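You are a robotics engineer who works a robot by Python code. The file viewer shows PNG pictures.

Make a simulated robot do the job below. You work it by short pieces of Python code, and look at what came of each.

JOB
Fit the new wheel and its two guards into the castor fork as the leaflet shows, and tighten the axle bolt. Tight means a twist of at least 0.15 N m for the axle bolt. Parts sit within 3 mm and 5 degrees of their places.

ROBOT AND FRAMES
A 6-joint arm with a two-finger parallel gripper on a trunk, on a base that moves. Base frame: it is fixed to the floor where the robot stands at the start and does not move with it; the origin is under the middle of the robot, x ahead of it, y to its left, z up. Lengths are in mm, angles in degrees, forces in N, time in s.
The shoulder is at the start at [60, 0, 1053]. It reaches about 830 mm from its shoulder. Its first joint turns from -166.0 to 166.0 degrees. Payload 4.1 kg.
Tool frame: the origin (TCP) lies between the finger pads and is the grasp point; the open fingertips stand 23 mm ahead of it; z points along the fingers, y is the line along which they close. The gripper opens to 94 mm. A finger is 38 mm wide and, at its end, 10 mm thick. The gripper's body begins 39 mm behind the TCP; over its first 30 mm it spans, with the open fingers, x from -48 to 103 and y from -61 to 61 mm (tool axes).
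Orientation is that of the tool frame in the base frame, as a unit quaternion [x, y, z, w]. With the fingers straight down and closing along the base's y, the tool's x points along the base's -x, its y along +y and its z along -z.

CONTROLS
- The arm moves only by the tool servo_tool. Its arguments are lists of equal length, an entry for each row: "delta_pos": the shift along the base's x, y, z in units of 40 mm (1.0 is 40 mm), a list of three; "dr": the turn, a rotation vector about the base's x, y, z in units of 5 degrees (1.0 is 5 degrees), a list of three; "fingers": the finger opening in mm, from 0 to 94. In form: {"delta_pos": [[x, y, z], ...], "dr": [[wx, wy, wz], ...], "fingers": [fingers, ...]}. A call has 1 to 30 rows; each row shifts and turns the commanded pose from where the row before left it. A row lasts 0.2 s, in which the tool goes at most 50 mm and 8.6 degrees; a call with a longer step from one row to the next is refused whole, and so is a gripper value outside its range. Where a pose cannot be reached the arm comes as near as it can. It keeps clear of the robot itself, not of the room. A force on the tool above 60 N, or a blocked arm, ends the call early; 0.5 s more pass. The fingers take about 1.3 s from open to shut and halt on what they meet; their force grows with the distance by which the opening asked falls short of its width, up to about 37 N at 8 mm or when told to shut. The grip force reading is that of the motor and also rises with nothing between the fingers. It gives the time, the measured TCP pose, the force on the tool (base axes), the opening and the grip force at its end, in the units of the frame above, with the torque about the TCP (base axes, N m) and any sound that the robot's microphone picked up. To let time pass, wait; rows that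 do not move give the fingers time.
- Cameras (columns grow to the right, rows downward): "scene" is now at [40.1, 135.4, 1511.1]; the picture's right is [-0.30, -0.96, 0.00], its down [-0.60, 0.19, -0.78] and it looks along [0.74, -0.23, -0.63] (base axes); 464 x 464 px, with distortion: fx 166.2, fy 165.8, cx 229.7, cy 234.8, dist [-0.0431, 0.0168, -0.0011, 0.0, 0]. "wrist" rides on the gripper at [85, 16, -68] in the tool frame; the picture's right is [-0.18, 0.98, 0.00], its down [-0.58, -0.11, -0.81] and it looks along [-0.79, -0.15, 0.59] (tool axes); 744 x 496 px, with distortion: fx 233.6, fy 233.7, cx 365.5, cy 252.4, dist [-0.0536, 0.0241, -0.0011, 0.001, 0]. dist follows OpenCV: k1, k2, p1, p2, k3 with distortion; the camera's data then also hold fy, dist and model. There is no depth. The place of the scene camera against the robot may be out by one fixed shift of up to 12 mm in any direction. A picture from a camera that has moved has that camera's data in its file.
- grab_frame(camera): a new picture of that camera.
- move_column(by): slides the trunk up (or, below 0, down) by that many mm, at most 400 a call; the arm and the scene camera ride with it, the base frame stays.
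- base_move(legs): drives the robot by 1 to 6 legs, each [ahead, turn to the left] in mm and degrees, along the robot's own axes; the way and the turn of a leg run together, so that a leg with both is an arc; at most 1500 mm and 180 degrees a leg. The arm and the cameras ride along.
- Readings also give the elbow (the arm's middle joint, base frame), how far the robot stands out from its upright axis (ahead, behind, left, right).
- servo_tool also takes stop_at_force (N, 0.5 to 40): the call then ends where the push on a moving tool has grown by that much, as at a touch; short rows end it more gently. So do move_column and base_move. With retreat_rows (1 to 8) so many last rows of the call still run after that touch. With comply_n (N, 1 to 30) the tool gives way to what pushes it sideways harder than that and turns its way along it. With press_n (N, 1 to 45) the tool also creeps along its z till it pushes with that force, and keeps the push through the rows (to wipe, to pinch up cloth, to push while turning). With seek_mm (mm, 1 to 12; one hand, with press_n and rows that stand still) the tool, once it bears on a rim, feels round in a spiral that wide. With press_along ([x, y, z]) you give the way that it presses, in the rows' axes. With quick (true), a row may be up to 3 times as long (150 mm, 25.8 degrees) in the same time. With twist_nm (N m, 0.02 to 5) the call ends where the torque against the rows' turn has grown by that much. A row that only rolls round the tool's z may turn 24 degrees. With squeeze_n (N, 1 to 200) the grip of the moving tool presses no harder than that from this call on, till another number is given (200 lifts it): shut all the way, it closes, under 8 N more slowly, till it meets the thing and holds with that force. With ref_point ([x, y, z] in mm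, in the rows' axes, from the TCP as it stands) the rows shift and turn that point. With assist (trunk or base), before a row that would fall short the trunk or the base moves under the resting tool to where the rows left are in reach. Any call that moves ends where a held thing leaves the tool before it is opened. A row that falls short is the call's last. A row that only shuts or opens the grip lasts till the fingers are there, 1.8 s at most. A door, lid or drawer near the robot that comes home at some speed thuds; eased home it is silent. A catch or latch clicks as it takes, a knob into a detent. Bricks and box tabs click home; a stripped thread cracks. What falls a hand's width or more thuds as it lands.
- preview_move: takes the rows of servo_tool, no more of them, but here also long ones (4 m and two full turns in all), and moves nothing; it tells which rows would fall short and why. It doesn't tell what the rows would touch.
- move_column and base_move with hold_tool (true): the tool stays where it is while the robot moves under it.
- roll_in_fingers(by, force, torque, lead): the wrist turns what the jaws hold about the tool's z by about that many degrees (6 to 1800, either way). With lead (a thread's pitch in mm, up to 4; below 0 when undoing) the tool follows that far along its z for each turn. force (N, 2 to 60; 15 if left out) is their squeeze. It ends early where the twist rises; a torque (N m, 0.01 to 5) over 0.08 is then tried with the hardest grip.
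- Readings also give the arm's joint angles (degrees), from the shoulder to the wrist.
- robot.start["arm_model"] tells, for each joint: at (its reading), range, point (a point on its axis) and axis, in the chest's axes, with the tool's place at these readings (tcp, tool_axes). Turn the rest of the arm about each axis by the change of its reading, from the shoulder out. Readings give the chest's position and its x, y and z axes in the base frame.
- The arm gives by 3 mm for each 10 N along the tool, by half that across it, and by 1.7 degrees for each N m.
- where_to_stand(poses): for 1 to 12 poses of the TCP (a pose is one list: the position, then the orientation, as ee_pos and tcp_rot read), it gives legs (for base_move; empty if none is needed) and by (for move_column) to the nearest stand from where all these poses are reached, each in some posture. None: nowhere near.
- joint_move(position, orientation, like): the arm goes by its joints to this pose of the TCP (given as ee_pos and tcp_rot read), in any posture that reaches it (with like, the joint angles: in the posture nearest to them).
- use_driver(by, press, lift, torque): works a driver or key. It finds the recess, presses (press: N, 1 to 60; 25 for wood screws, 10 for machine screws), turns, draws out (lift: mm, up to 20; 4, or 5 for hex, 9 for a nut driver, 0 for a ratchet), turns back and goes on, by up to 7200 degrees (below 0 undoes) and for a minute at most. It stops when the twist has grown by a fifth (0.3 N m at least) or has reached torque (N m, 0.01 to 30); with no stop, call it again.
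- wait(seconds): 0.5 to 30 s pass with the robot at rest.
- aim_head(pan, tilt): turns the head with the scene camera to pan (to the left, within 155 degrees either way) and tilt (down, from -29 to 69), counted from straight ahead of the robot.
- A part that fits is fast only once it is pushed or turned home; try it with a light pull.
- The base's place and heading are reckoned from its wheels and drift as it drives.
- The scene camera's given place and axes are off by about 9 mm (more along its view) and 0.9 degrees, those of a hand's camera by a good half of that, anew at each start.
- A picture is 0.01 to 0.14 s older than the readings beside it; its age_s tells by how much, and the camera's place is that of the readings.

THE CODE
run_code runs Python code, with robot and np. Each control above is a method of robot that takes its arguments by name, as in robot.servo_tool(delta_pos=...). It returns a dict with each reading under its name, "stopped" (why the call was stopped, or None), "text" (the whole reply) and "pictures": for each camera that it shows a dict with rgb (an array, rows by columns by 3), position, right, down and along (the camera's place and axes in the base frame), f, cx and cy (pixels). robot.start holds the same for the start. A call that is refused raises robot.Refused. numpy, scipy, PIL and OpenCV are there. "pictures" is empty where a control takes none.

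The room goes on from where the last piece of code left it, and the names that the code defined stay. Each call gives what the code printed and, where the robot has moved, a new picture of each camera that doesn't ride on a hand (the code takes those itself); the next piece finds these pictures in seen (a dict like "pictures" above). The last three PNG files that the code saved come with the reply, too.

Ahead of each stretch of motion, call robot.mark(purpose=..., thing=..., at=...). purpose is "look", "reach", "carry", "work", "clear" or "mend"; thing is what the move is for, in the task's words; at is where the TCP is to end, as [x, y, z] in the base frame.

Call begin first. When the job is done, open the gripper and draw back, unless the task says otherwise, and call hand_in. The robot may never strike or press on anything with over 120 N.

Request:
begin()

```text
The code runs in /workdir/runs/start0.
time_s: 0.0
ee_pos: [350.5, -236.5, 1185.5]
tcp_rot: [0.0, 1.0, 0.0, 0.0]
ft_force: [0.3, -0.1, 0.2]
moment: [0.01, 0.03, 0.01]
grip_width: 94.1
gripper_force: 0.1
joint angles: [39.3, -0.1, 0.0, 96.6, 0.0, 83.5, -39.3]
elbow: [87.5, -23.1, 1367.4]
trunk travel left (down, up): [-483.0, 107.0]
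robot x, y, heading: [-2.5, 0.8, -0.1]
stands out: [402.0, 255.0, 272.0, 298.0]
chest position: [0.1, 0.1, 1052.3]
chest axes: [[1.0, 0.0, 0.0], [0.0, 1.0, 0.0], [0.0, 0.0, 1.0]]
head pan, tilt: [-17.2, 39.1]
at 0 s; pictures: scene
```

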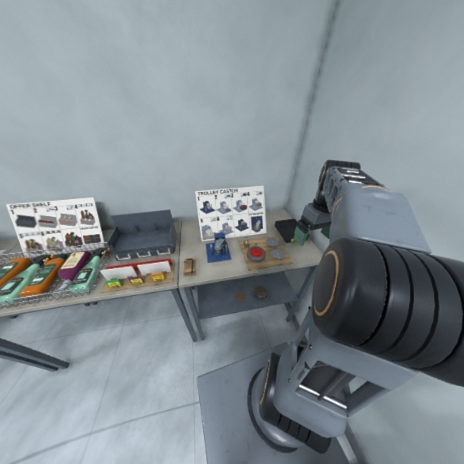

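```python
import cv2, json
from PIL import Image
print({k:v for k,v in robot.start.items() if k not in('pictures',)})
s=robot.grab_frame(camera='scene'); w=robot.grab_frame(camera='wrist')
print(s['text']); print(w['text'])
S0=s['pictures']['scene']; W0=w['pictures']['wrist']
print({k:v for k,v in S0.items() if k!='rgb'})
print({k:v for k,v in W0.items() if k!='rgb'})
def crop(p,box,sc,name):
    im=Image.fromarray(p['rgb'] if isinstance(p,dict) else p).crop(box)
    im=im.resize((int(im.width*sc),int(im.height*sc)),Image.BICUBIC); im.save(name)
crop(S0,(170,175,330,295),7,'a.png')
Image.fromarray(W0['rgb']).resize((1488,992),Image.BICUBIC).save('w.png')
```

```text
{'stopped': None, 'text': 'time_s: 0.0\nee_pos: [350.5, -236.5, 1185.5]\ntcp_rot: [0.0, 1.0, 0.0, 0.0]\nft_force: [0.3, -0.1, 0.2]\nmoment: [0.01, 0.03, 0.01]\ngrip_width: 94.1\ngripper_force: 0.1\njoint angles: [39.3, -0.1, 0.0, 96.6, 0.0, 83.5, -39.3]\nelbow: [87.5, -23.1, 1367.4]\ntrunk travel left (down, up): [-483.0, 107.0]\nrobot x, y, heading: [-2.5, 0.8, -0.1]\nstands out: [402.0, 255.0, 272.0, 298.0]\nchest position: [0.1, 0.1, 1052.3]\nchest axes: [[1.0, 0.0, 0.0], [0.0, 1.0, 0.0], [0.0, 0.0, 1.0]]\nhead pan, tilt: [-17.2, 39.1]', 'time_s': 0.0, 'ee_pos': [350.5, -236.5, 1185.5], 'tcp_rot': [0.0, 1.0, 0.0, 0.0], 'ft_force': [0.3, -0.1, 0.2], 'moment': [0.01, 0.03, 0.01], 'grip_width': 94.1, 'gripper_force': 0.1, 'joint angles': [39.3, -0.1, 0.0, 96.6, 0.0, 83.5, -39.3], 'elbow': [87.5, -23.1, 1367.4], 'trunk travel left (down, up)': [-483.0, 107.0], 'robot x, y, heading': [-2.5, 0.8, -0.1], 'stands out': [402.0, 255.0, 272.0, 298.0], 'chest position': [0.1, 0.1, 1052.3], 'chest axes': [[1.0, 0.0, 0.0], [0.0, 1.0, 0.0], [0.0, 0.0, 1.0]], 'head pan, tilt': [-17.2, 39.1], 'arm_model': {'at': [39.28, -0.11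, 0.0, 96.64, 0.0, 83.47, -39.27], 'range': [[-164.0, 164.0], [-84.0, 118.0], [0.0, 0.0], [2.0, 147.0], [-164.0, 164.0], [-115.0, 115.0], [-172.0, 172.0]], 'point': [[60.0, 0.0, -160.8], [60.0, 0.0, 0.1], [59.9, 0.1, 93.7], [87.6, -22.6, 312.3], [173.7, -93.0, 336.0], [349.9, -237.1, 310.0], [349.8, -237.1, 240.0]], 'axis': [[0.0, 0.0, -1.0], [0.6331, 0.7741, 0.0], [0.0, 0.0, 0.0], [0.6331, 0.7741, 0.0], [0.769, -0.629, -0.1138], [0.6331, 0.7741, -0.0001], [-0.0002, 0.0, -1.0]], 'slides': [False, False, False, False, False, False, False], 'tcp': [349.8, -237.1, 133.0], 'tool_axes': [[-1.0, 0.0002, 0.0002], [0.0002, 1.0, 0.0], [-0.0002, 0.0, -1.0]]}}
taken
taken
{'position': array([  40.1,  135.4, 1511.1]), 'right': array([-0.2955, -0.9553,  0.    ]), 'down': array([-0.6029,  0.1865, -0.7757]), 'along': array([ 0.7411, -0.2292, -0.6311]), 'f': 166.2, 'cx': 229.7, 'cy': 234.8, 'fy': 165.8, 'dist': array([-0.0431,  0.0168, -0.0011,  0.    ,  0.    ]), 'model': 'radial', 'age_s': 0.023}
{'position': array([ 264. , -221.3, 1254.5]), 'right': array([1.848e-01, 9.828e-01, 1.000e-04]), 'down': array([ 0.581 , -0.1092,  0.8065]), 'along': array([ 0.7927, -0.149 , -0.5911]), 'f': 233.6, 'cx': 365.5, 'cy': 252.4, 'fy': 233.7, 'dist': array([-0.0536,  0.0241, -0.0011,  0.001 ,  0.    ]), 'model': 'radial', 'age_s': 0.023}
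at 0 s; pictures: a.png, w.png
```

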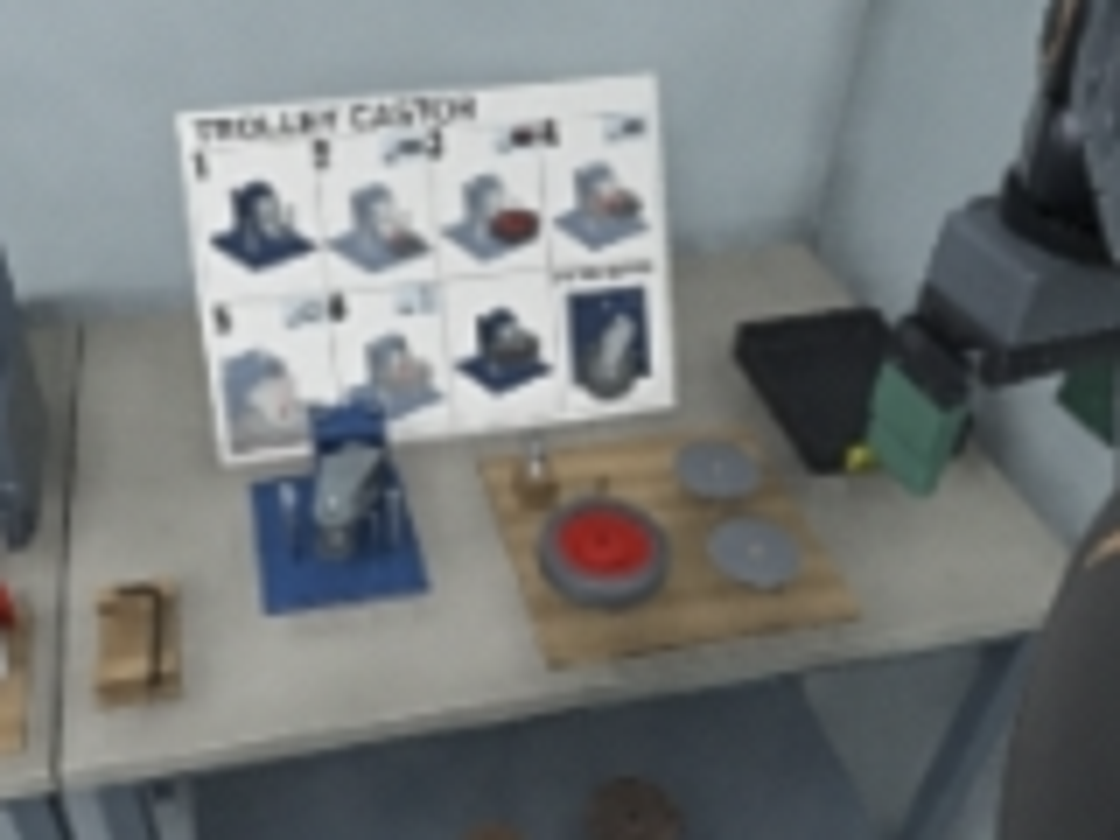

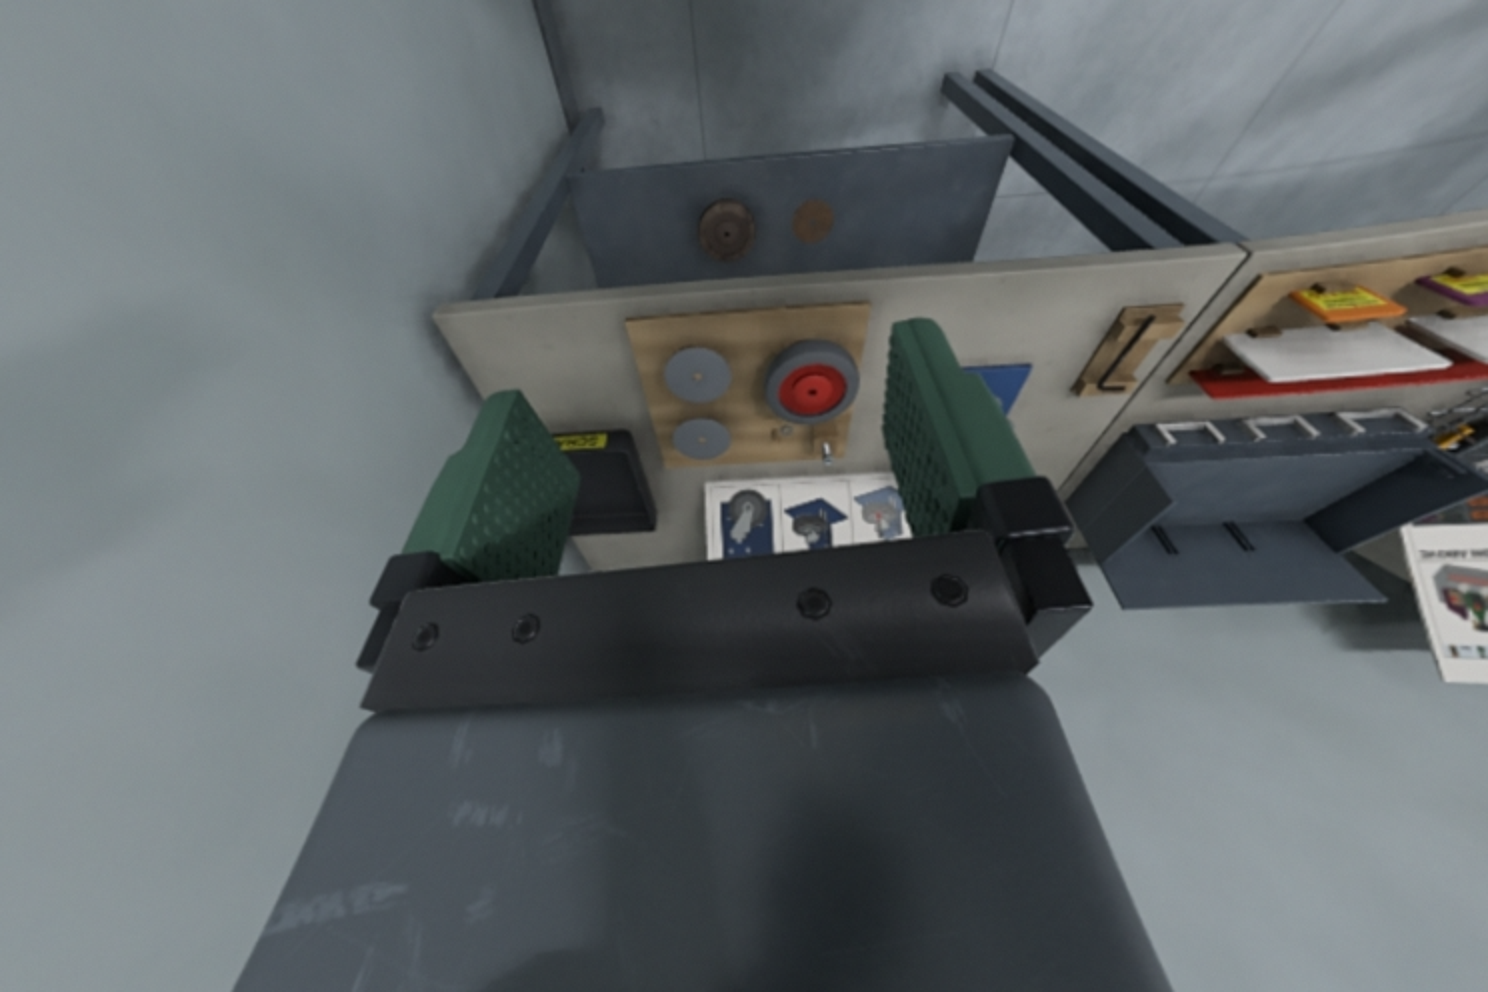

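```python
from scipy.spatial.transform import Rotation as Rot
def Kd(p): return np.array([[p['f'],0,p['cx']],[0,p['fy'],p['cy']],[0,0,1.]]), np.array(p['dist'],float)
def Rc(p):
    M=np.array([p['right'],p['down'],p['along']],float).T
    u,_,vt=np.linalg.svd(M); return u@vt
def ray(p,uv):
    K,d=Kd(p); n=cv2.undistortPointsIter(np.array([[uv]],float),K,d,None,None,(3,100,1e-9))[0,0]
    v=Rc(p)@np.array([n[0],n[1],1.]); return np.array(p['position'],float), v/np.linalg.norm(v)
def proj(p,X):
    K,d=Kd(p); X=np.atleast_2d(np.array(X,float)); Xc=(X-p['position'])@Rc(p)
    return cv2.projectPoints(Xc,np.zeros(3),np.zeros(3),K,d)[0][:,0]
def onz(p,uv,z):
    o,v=ray(p,uv); return o+v*(z-o[2])/v[2]
def tri(obs):
    A=np.zeros((3,3));b=np.zeros(3);rs=[ray(p,uv) for p,uv in obs]
    for o,v in rs:
        M=np.eye(3)-np.outer(v,v);A+=M;b+=M@o
    X=np.linalg.solve(A,b)
    return X.round(1),[round(float(np.linalg.norm(np.cross(X-o,v))),1) for o,v in rs]
sc=lambda x,y:(170+(x+.5)/7-.5,175+(y+.5)/7-.5)
wc=lambda x,y:((x+.5)/2-.5,(y+.5)/2-.5)
for n,a,b in [('wheel',(604,541),(813,392)),('g1',(756,551),(698,376)),('g2',(718,467),(702,439)),('bolt',(536,452),(827,455)),('board c1',(552,668),(869,304)),('board c2',(860,617),(627,321)),('leaf br',(676,405),(705,482)),('keyblk',(97,700),(1183,305)),('table c',(60,775),(1248,252))]:
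    print(n,tri([(S0,sc(*a)),(W0,wc(*b))]))
crop(W0,(290,130,470,290),6,'w.png')
crop(S0,(192,182,272,246),15,'a.png')
```

```text
wheel (array([ 617.1, -195.8,  855.1]), [4.7, 4.7])
g1 (array([ 586.6, -318.6,  836.6]), [4.6, 4.6])
g2 (array([ 689.2, -339.4,  833.3]), [5.9, 5.9])
bolt (array([ 731.6, -183.4,  852.6]), [8.3, 8.3])
board c1 (array([ 552.3, -129.1,  802.6]), [2.6, 2.6])
board c2 (array([ 521.5, -381.2,  808.4]), [3.0, 3.0])
leaf br (array([ 817. , -367.5,  799.2]), [6.4, 6.4])
keyblk (array([623. , 207.4, 796. ]), [7.5, 7.5])
table c (array([574.8, 240.4, 787.9]), [3.7, 3.7])
at 0 s; pictures: w.png, a.png
```

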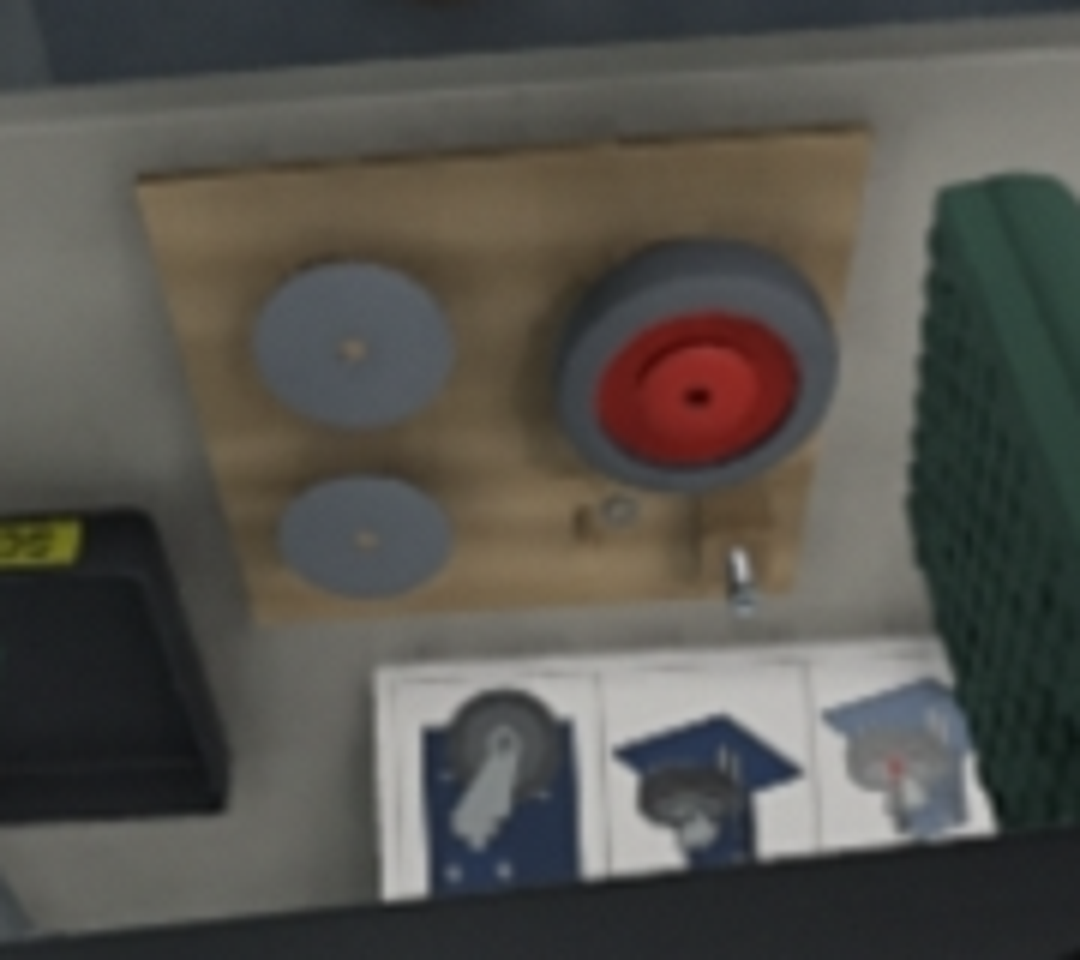

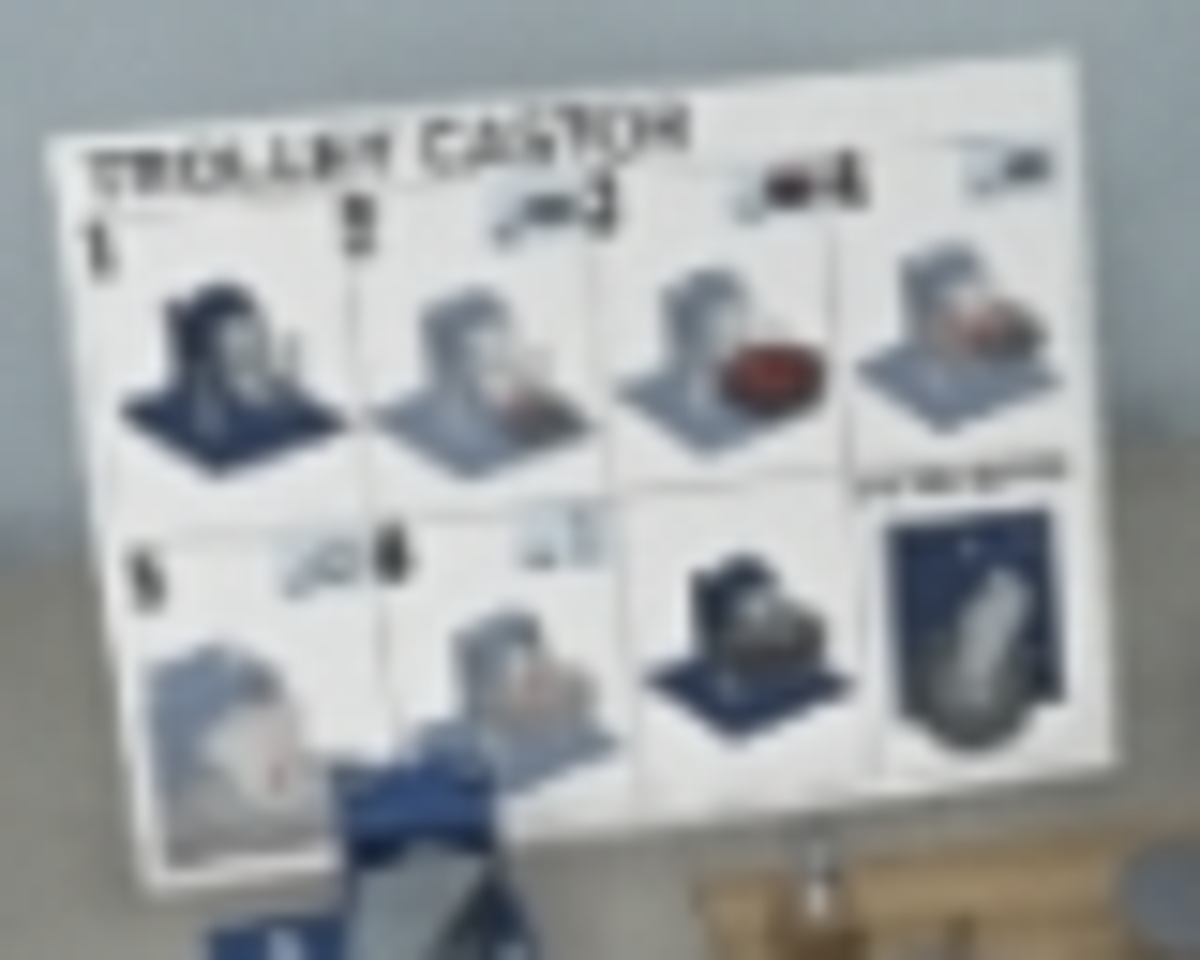

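```python
for n,uv in [('leaf bl',(222,465)),('leaf br',(676,405)),('jig fl',(266,613)),('jig fr',(428,590)),('jig bl',(250,482)),('table l',(60,775)),('table r',(1040,612))]:
    print(n,onz(S0,sc(*uv),797).round())
for z in (950,1000,1050):
    print(z,onz(S0,sc(178,113),z).round(),onz(S0,sc(657,73),z).round())
for z in (850,880,910): print('fork tip',onz(S0,sc(330,510),z).round())
w6=lambda x,y:(290+(x+.5)/6-.5,130+(y+.5)/6-.5)
print('wheel d',np.linalg.norm(onz(W0,w6(557,395),845)-onz(W0,w6(838,365),845)))
print('guard d',np.linalg.norm(onz(W0,w6(252,348),836)-onz(W0,w6(455,345),836)))
RD=Rot.from_quat([0,1,0,0])
state={'r':robot.start}
def cur():
    r=state['r']; return np.array(r['ee_pos'],float),Rot.from_quat(r['tcp_rot'])
def ori(yaw=0,pitch=0,roll=0):
    # pitch: fingers tilt forward from straight down; yaw about base z; roll about tool z
    return Rot.from_euler('z',yaw,degrees=True)*Rot.from_euler('y',-pitch,degrees=True)*RD*Rot.from_euler('z',roll,degrees=True)
def rows(wps,start=None,step=40,astep=7,ease=True):
    p,R=start if start else cur()
    dp=[];dr=[];fg=[]
    for (q,Q,f) in wps:
        q=np.array(q,float); Q=R if Q is None else Q
        rv=np.degrees((Q*R.inv()).as_rotvec())
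        n=max(1,int(np.ceil(max(np.linalg.norm(q-p)/step,np.linalg.norm(rv)/astep))))
        for i in range(n):
            dp.append(((q-p)/n/40).tolist());dr.append((rv/n/5).tolist());fg.append(float(f))
        p,R=q,Q
    return dict(delta_pos=dp,dr=dr,fingers=fg)
def show(r):
    print({k:r.get(k) for k in ('stopped','time_s','ee_pos','tcp_rot','ft_force','moment','grip_width','gripper_force','joint angles')})
    ex=[l for l in r['text'].split('\n') if l.split(':')[0] not in robot.start]
    if ex: print(ex)
def go(wps,step=40,astep=7,start=None,**kw):
    a=rows(wps,start=start,step=step,astep=astep)
    assert len(a['dr'])<=30,len(a['dr'])
    r=robot.servo_tool(**a,**kw); state['r']=r; show(r); return r
def pv(wps,start=None):
    a=rows(wps,start=start,step=1e4,astep=1e3); print(robot.preview_move(**a)['text'])
pv([([660,-210,1080],ori(0,25),94)])
```

```text
leaf bl [872.  72. 797.]
leaf br [ 829. -373.  797.]
jig fl [680.  69. 797.]
jig fr [666. -64. 797.]
jig bl [841.  51. 797.]
table l [573. 240. 797.]
table r [ 492. -534.  797.]
950 [1316.   31.  950.] [1259. -543.  950.]
1000 [1202.   41. 1000.] [1150. -483. 1000.]
1050 [1088.   50. 1050.] [1042. -422. 1050.]
fork tip [728.   1. 850.]
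fork tip [697.   7. 880.]
fork tip [666.  13. 910.]
wheel d 102.7182447205655
guard d 74.66979162479217
every row is in reach
at 0 s; pictures: scene
```

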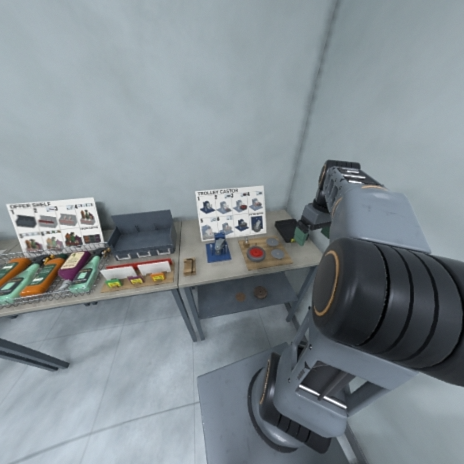

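```python
def P(p,R): return list(map(float,p))+R.as_quat().tolist()
poses=[P([735,-185,880],ori()),P([735,-185,980],ori()),P([690,-340,850],ori()),P([590,-320,850],ori()),P([710,0,900],ori()),P([710,0,1080],ori()),P([680,170,830],ori()),P([570,-195,845],ori(0,80,90)),P([660,0,880],ori(0,90,90))]
print(robot.where_to_stand(poses=poses))
for uv in [(197,376),(290,344),(206,463)]:
    print([onz(S0,uv,z).round() for z in (200,300,400,500)])
for uv in [(196,341),(289,320)]: print(onz(S0,uv,0).round())
crop(S0,(176,225,246,285),15,'a.png')
```

```text
{'stopped': None, 'text': 'legs: [[225.0, 0.0]]\nby: 0.0', 'legs': [[225.0, 0.0]], 'by': 0.0, 'pictures': {}}
[array([314., 262., 200.]), array([293., 253., 300.]), array([272., 243., 400.]), array([251., 233., 500.])]
[array([ 296., -385.,  200.]), array([ 277., -345.,  300.]), array([ 257., -305.,  400.]), array([ 238., -266.,  500.])]
[array([-10., 267., 200.]), array([ -6., 257., 300.]), array([ -2., 247., 400.]), array([  2., 237., 500.])]
[583. 255.   0.]
[ 505. -562.    0.]
at 0 s; pictures: scene, a.png
```

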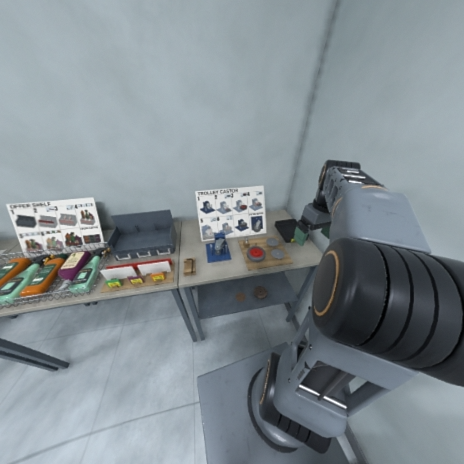

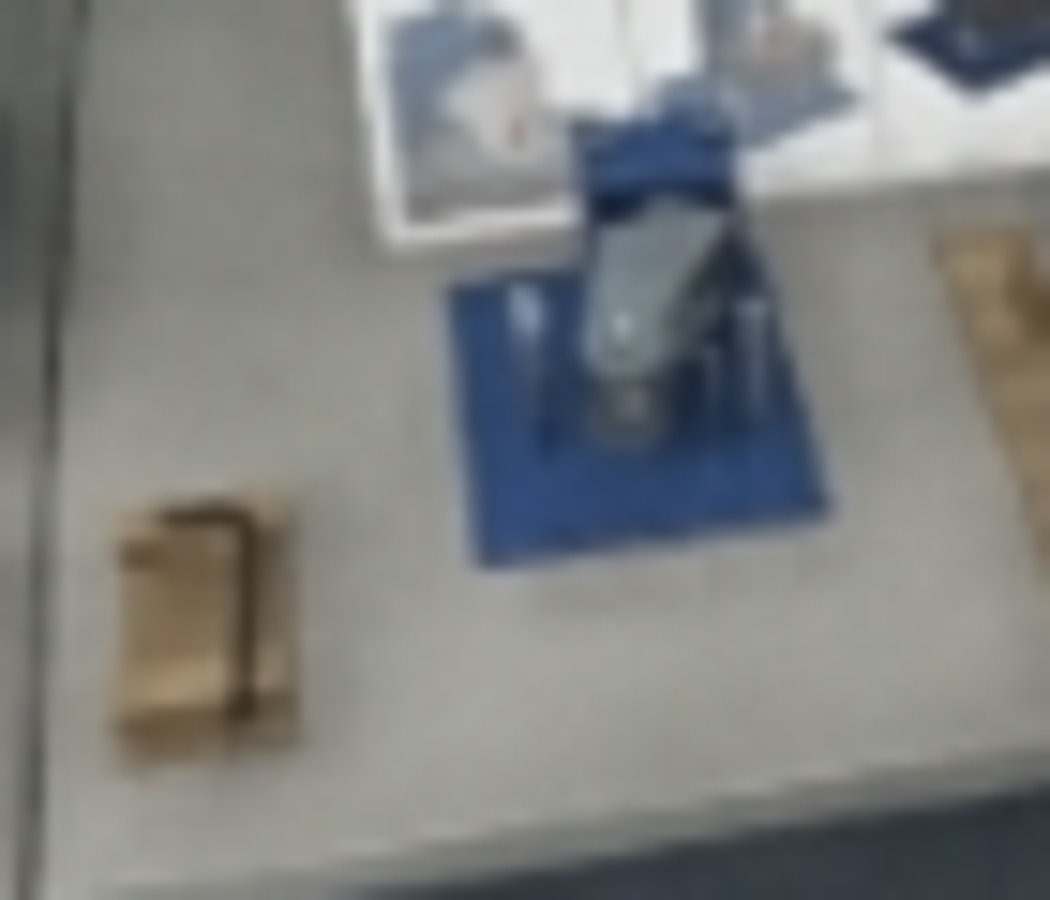

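```python
from scipy.optimize import least_squares
AM=robot.start['arm_model']; JI=[0,1,3,4,5,6]
def fk(q):
    p=np.array(AM['tcp'],float); R=Rot.from_matrix(np.array(AM['tool_axes']).T)
    for k in range(5,-1,-1):
        j=JI[k]; a=np.array(AM['axis'][j]);a=a/np.linalg.norm(a); o=np.array(AM['point'][j])
        Q=Rot.from_rotvec(a*np.radians(q[k]-AM['at'][j])); p=o+Q.apply(p-o); R=Q*R
    return p,R
LO=np.array([AM['range'][j][0] for j in JI]);HI=np.array([AM['range'][j][1] for j in JI])
def ik(p,R,chest,q0=None):
    q0=np.array([20,30,80,0,60,0.]) if q0 is None else np.clip(q0,LO+.1,HI-.1)
    def f(q):
        a,B=fk(q); return np.r_[a+chest-np.array(p),np.degrees((B*R.inv()).as_rotvec())*3]
    s=least_squares(f,q0,bounds=(LO,HI)); return s.x.round(0),round(float(np.linalg.norm(s.fun)),1)
for dx in (120,150,180):
    print(dx)
    for ps in poses:
        print('  ',ps[:3],ik(ps[:3],Rot.from_quat(ps[3:]),np.array([dx,0,1052.3])))
```

```text
120
   [735.0, -185.0, 880.0] (array([ 18.,  55.,  66.,   0.,  59., -18.]), 0.0)
   [735.0, -185.0, 980.0] (array([ 18.,  48.,  62.,   0.,  70., -18.]), 0.0)
   [690.0, -340.0, 850.0] (array([ 34.,  65.,  53.,   0.,  62., -34.]), 0.0)
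   [590.0, -320.0, 850.0] (array([ 38.,  47.,  87.,   0.,  46., -38.]), 0.0)
   [710.0, 0.0, 900.0] (array([-0., 43., 84.,  0., 52.,  0.]), 0.0)
   [710.0, 0.0, 1080.0] (array([-0., 31., 72.,  0., 77.,  0.]), 0.0)
   [680.0, 170.0, 830.0] (array([-19.,  51.,  84.,   0.,  45.,  19.]), 0.0)
   [570.0, -195.0, 845.0] (array([ 42.,  52., 130., 138.,  82., -92.]), 0.0)
   [660.0, 0.0, 880.0] (array([ -0.,  52., 128.,   0., -90.,  90.]), 0.0)
150
   [735.0, -185.0, 880.0] (array([ 19.,  50.,  76.,   0.,  54., -19.]), 0.0)
   [735.0, -185.0, 980.0] (array([ 19.,  42.,  73.,   0.,  66., -19.]), 0.0)
   [690.0, -340.0, 850.0] (array([ 35.,  59.,  64.,   0.,  57., -35.]), 0.0)
   [590.0, -320.0, 850.0] (array([ 40.,  44.,  94.,   0.,  42., -40.]), 0.0)
   [710.0, 0.0, 900.0] (array([-0., 39., 93.,  0., 48.,  0.]), 0.0)
   [710.0, 0.0, 1080.0] (array([-0., 25., 81.,  0., 73.,  0.]), 0.0)
   [680.0, 170.0, 830.0] (array([-20.,  47.,  92.,   0.,  41.,  20.]), 0.0)
   [570.0, -195.0, 845.0] (array([ 46.,  52., 134., 134.,  84., -94.]), 0.0)
   [660.0, 0.0, 880.0] (array([ -0.,  51., 134.,   0., -95.,  90.]), 0.0)
180
   [735.0, -185.0, 880.0] (array([ 20.,  45.,  85.,   0.,  50., -20.]), 0.0)
   [735.0, -185.0, 980.0] (array([ 20.,  36.,  82.,   0.,  62., -20.]), 0.0)
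   [690.0, -340.0, 850.0] (array([ 37.,  55.,  73.,   0.,  52., -37.]), 0.0)
   [590.0, -320.0, 850.0] (array([ 42.,  41., 100.,   0.,  39., -42.]), 0.0)
   [710.0, 0.0, 900.0] (array([ -0.,  34., 101.,   0.,  45.,   0.]), 0.0)
   [710.0, 0.0, 1080.0] (array([-0., 20., 89.,  0., 71.,  0.]), 0.0)
   [680.0, 170.0, 830.0] (array([-21.,  43., 100.,   0.,  37.,  21.]), 0.0)
   [570.0, -195.0, 845.0] (array([ 51.,  52., 137., 130.,  86., -97.]), 0.0)
   [660.0, 0.0, 880.0] (array([  8.,  52., 138., 164., 100., -93.]), 25.5)
at 0 s; pictures: none, as the robot has not moved
```

```python
robot.mark(purpose='reach',thing='castor parts on the bench',at=[480,-236,1185])
r=robot.base_move(legs=[[130,0]]);state['r']=r;show(r);print(r['robot x, y, heading'],r['chest position'])
PICS={}
def snap(name,cam='wrist'):
    p=robot.grab_frame(camera=cam)['pictures'][cam]; p['tcp']=cur(); PICS[name]=p; return p
W1=snap('W1'); S1=snap('S1','scene')
robot.mark(purpose='look',thing='leaflet and castor fork',at=[700,-130,1075])
r=go([([700,-130,1075],ori(3,27),94)])
W2=snap('W2')
def full(p,name,s=2): Image.fromarray(p['rgb']).resize((int(p['rgb'].shape[1]*s),int(p['rgb'].shape[0]*s)),Image.BICUBIC).save(name)
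full(W2,'w.png')
```

```text
{'stopped': None, 'time_s': 1.5, 'ee_pos': [481.2, -235.6, 1186.0], 'tcp_rot': [0.0, 1.0, 0.0, 0.0], 'ft_force': [-0.3, 0.1, 0.6], 'moment': [-0.01, 0.01, -0.02], 'grip_width': 94.1, 'gripper_force': 0.0, 'joint angles': [39.3, -0.1, 0.0, 96.6, 0.0, 83.5, -39.3]}
[131.8, 0.9, 0.1] [131.2, 1.0, 1052.9]
{'stopped': None, 'time_s': 3.3, 'ee_pos': [698.9, -129.6, 1076.3], 'tcp_rot': [-0.024, 0.973, 0.005, 0.23], 'ft_force': [0.2, 0.1, 1.0], 'moment': [0.02, -0.03, 0.01], 'grip_width': 94.1, 'gripper_force': 0.0, 'joint angles': [17.3, 17.5, 0.0, 96.8, 13.5, 41.2, -28.5]}
["joints allow a turn about the tool's z of: [200.0, -140.0]"]
at 3 s; pictures: scene, w.png
```

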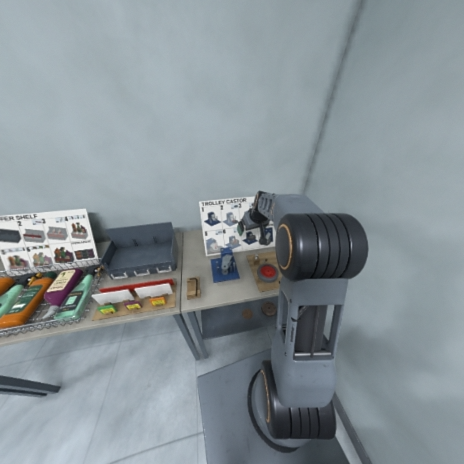

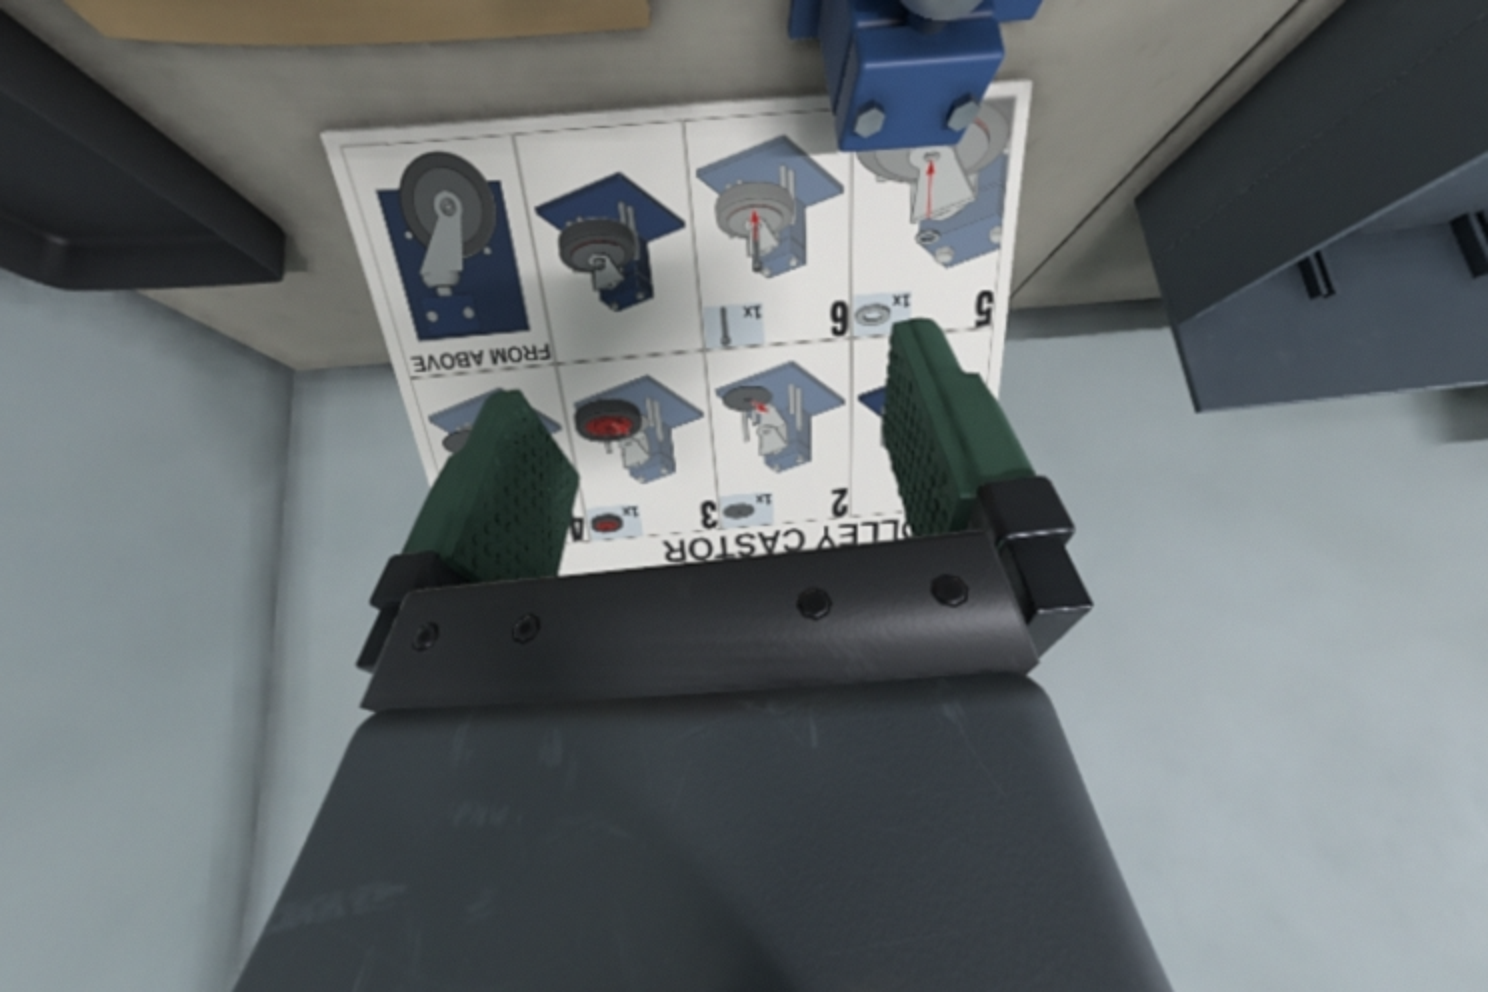

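```python
def avg(name,cam='wrist',n=6):
    ps=[robot.grab_frame(camera=cam)['pictures'][cam] for i in range(n)]
    p=ps[-1]; p['rgb']=np.mean([q['rgb'].astype(float) for q in ps],0).round().astype(np.uint8); p['tcp']=cur(); PICS[name]=p; return p
W2=avg('W2')
def cropr(p,box,s,name):
    im=Image.fromarray(p['rgb']).crop(box); im.resize((int(im.width*s),int(im.height*s)),Image.LANCZOS).rotate(180).save(name)
cropr(W2,(160,55,360,195),7,'a.png')
cropr(W2,(270,45,520,280),5,'b.png')
full(W1,'w.png')
```

```text
at 3 s; pictures: a.png, b.png, w.png
```

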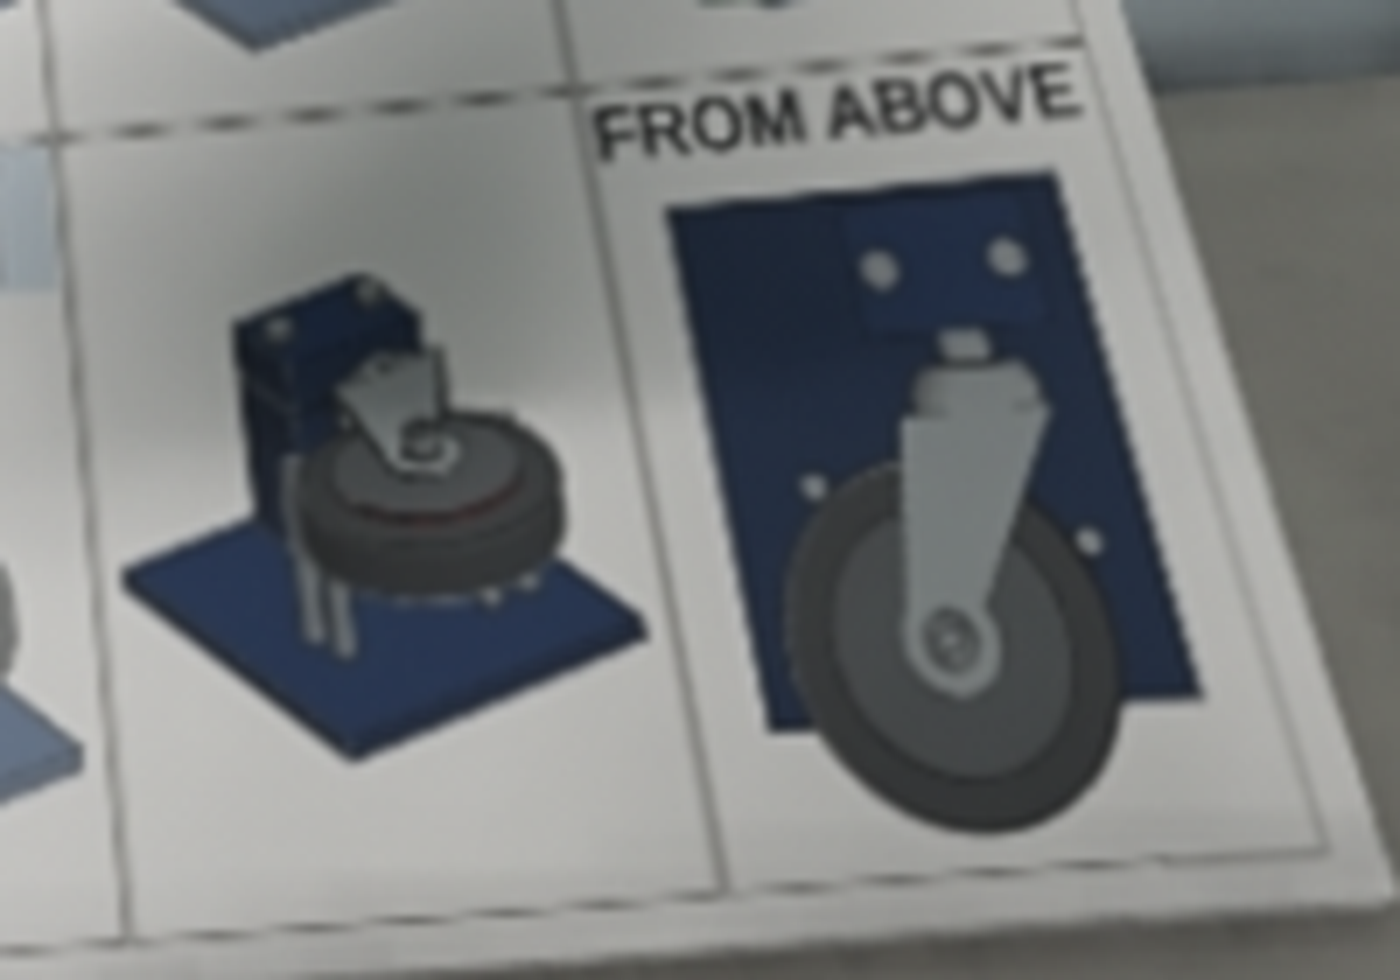

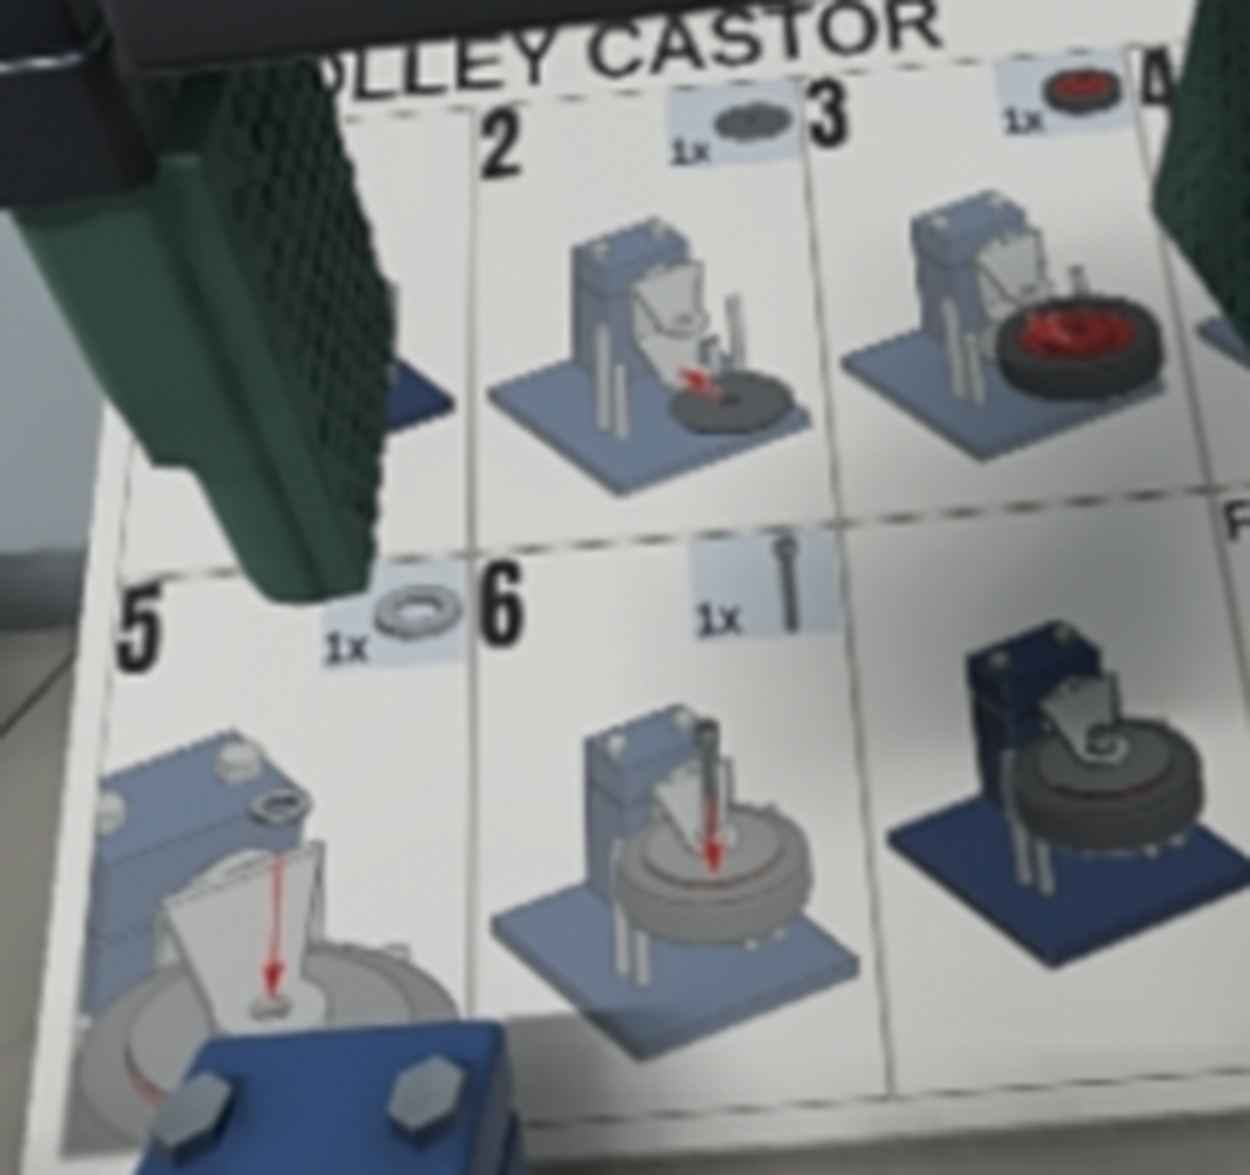

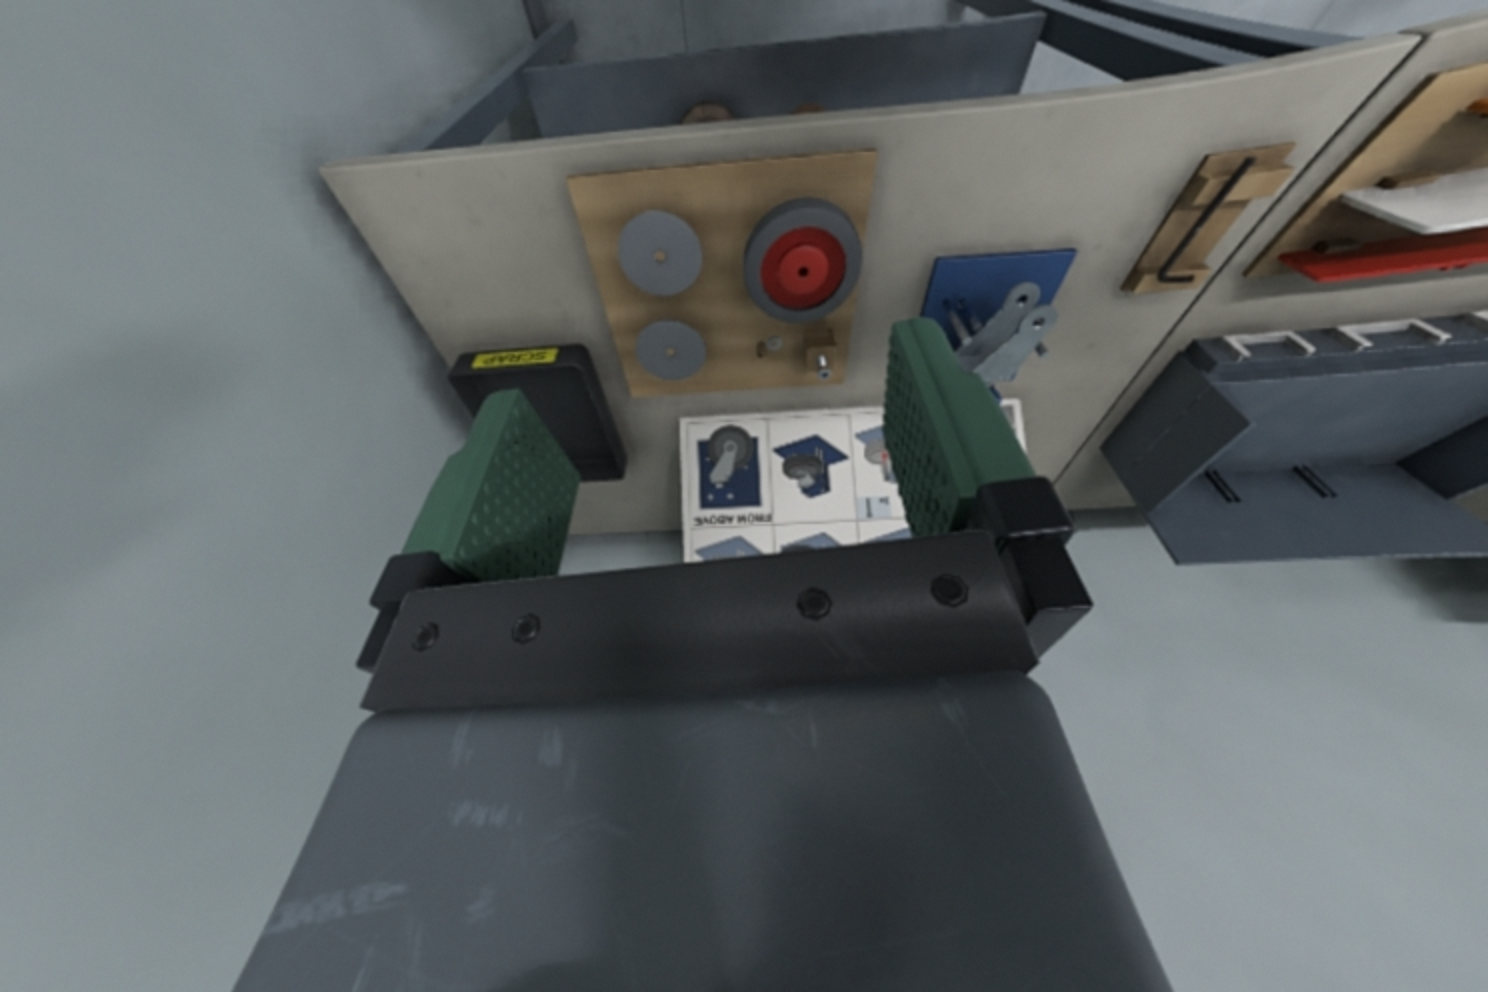

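```python
from PIL import ImageDraw
def zoom(p,box,s,name,grid=10,pts=None,curves=None,gain=1.0):
    a=np.clip(p['rgb'].astype(float)*gain,0,255).astype(np.uint8)
    im=Image.fromarray(a).crop(box); im=im.resize((int(im.width*s),int(im.height*s)),Image.BICUBIC)
    d=ImageDraw.Draw(im); T=lambda u,v:((u-box[0]+.5)*s,(v-box[1]+.5)*s)
    if grid:
        for u in range((box[0]//grid+1)*grid,box[2],grid):
            x,_=T(u,0); d.line([x,0,x,8],fill='yellow'); d.text((x+2,8),str(u),fill='yellow')
        for v in range((box[1]//grid+1)*grid,box[3],grid):
            _,y=T(0,v); d.line([0,y,8,y],fill='yellow'); d.text((10,y-4),str(v),fill='yellow')
    for X in (pts if pts is not None else []):
        x,y=T(*proj(p,X)[0]); d.line([x-5,y,x+5,y],fill='lime'); d.line([x,y-5,x,y+5],fill='lime')
    for C in (curves or []):
        for u,v in proj(p,C):
            x,y=T(u,v); d.ellipse([x-1,y-1,x+1,y+1],fill='cyan')
    im.save(name)
zoom(W1,(450,110,550,210),10,'a.png')
zoom(W1,(280,70,445,205),7,'b.png')
zoom(W1,(550,60,660,160),9,'c.png')
```

```text
at 3 s; pictures: a.png, b.png, c.png
```

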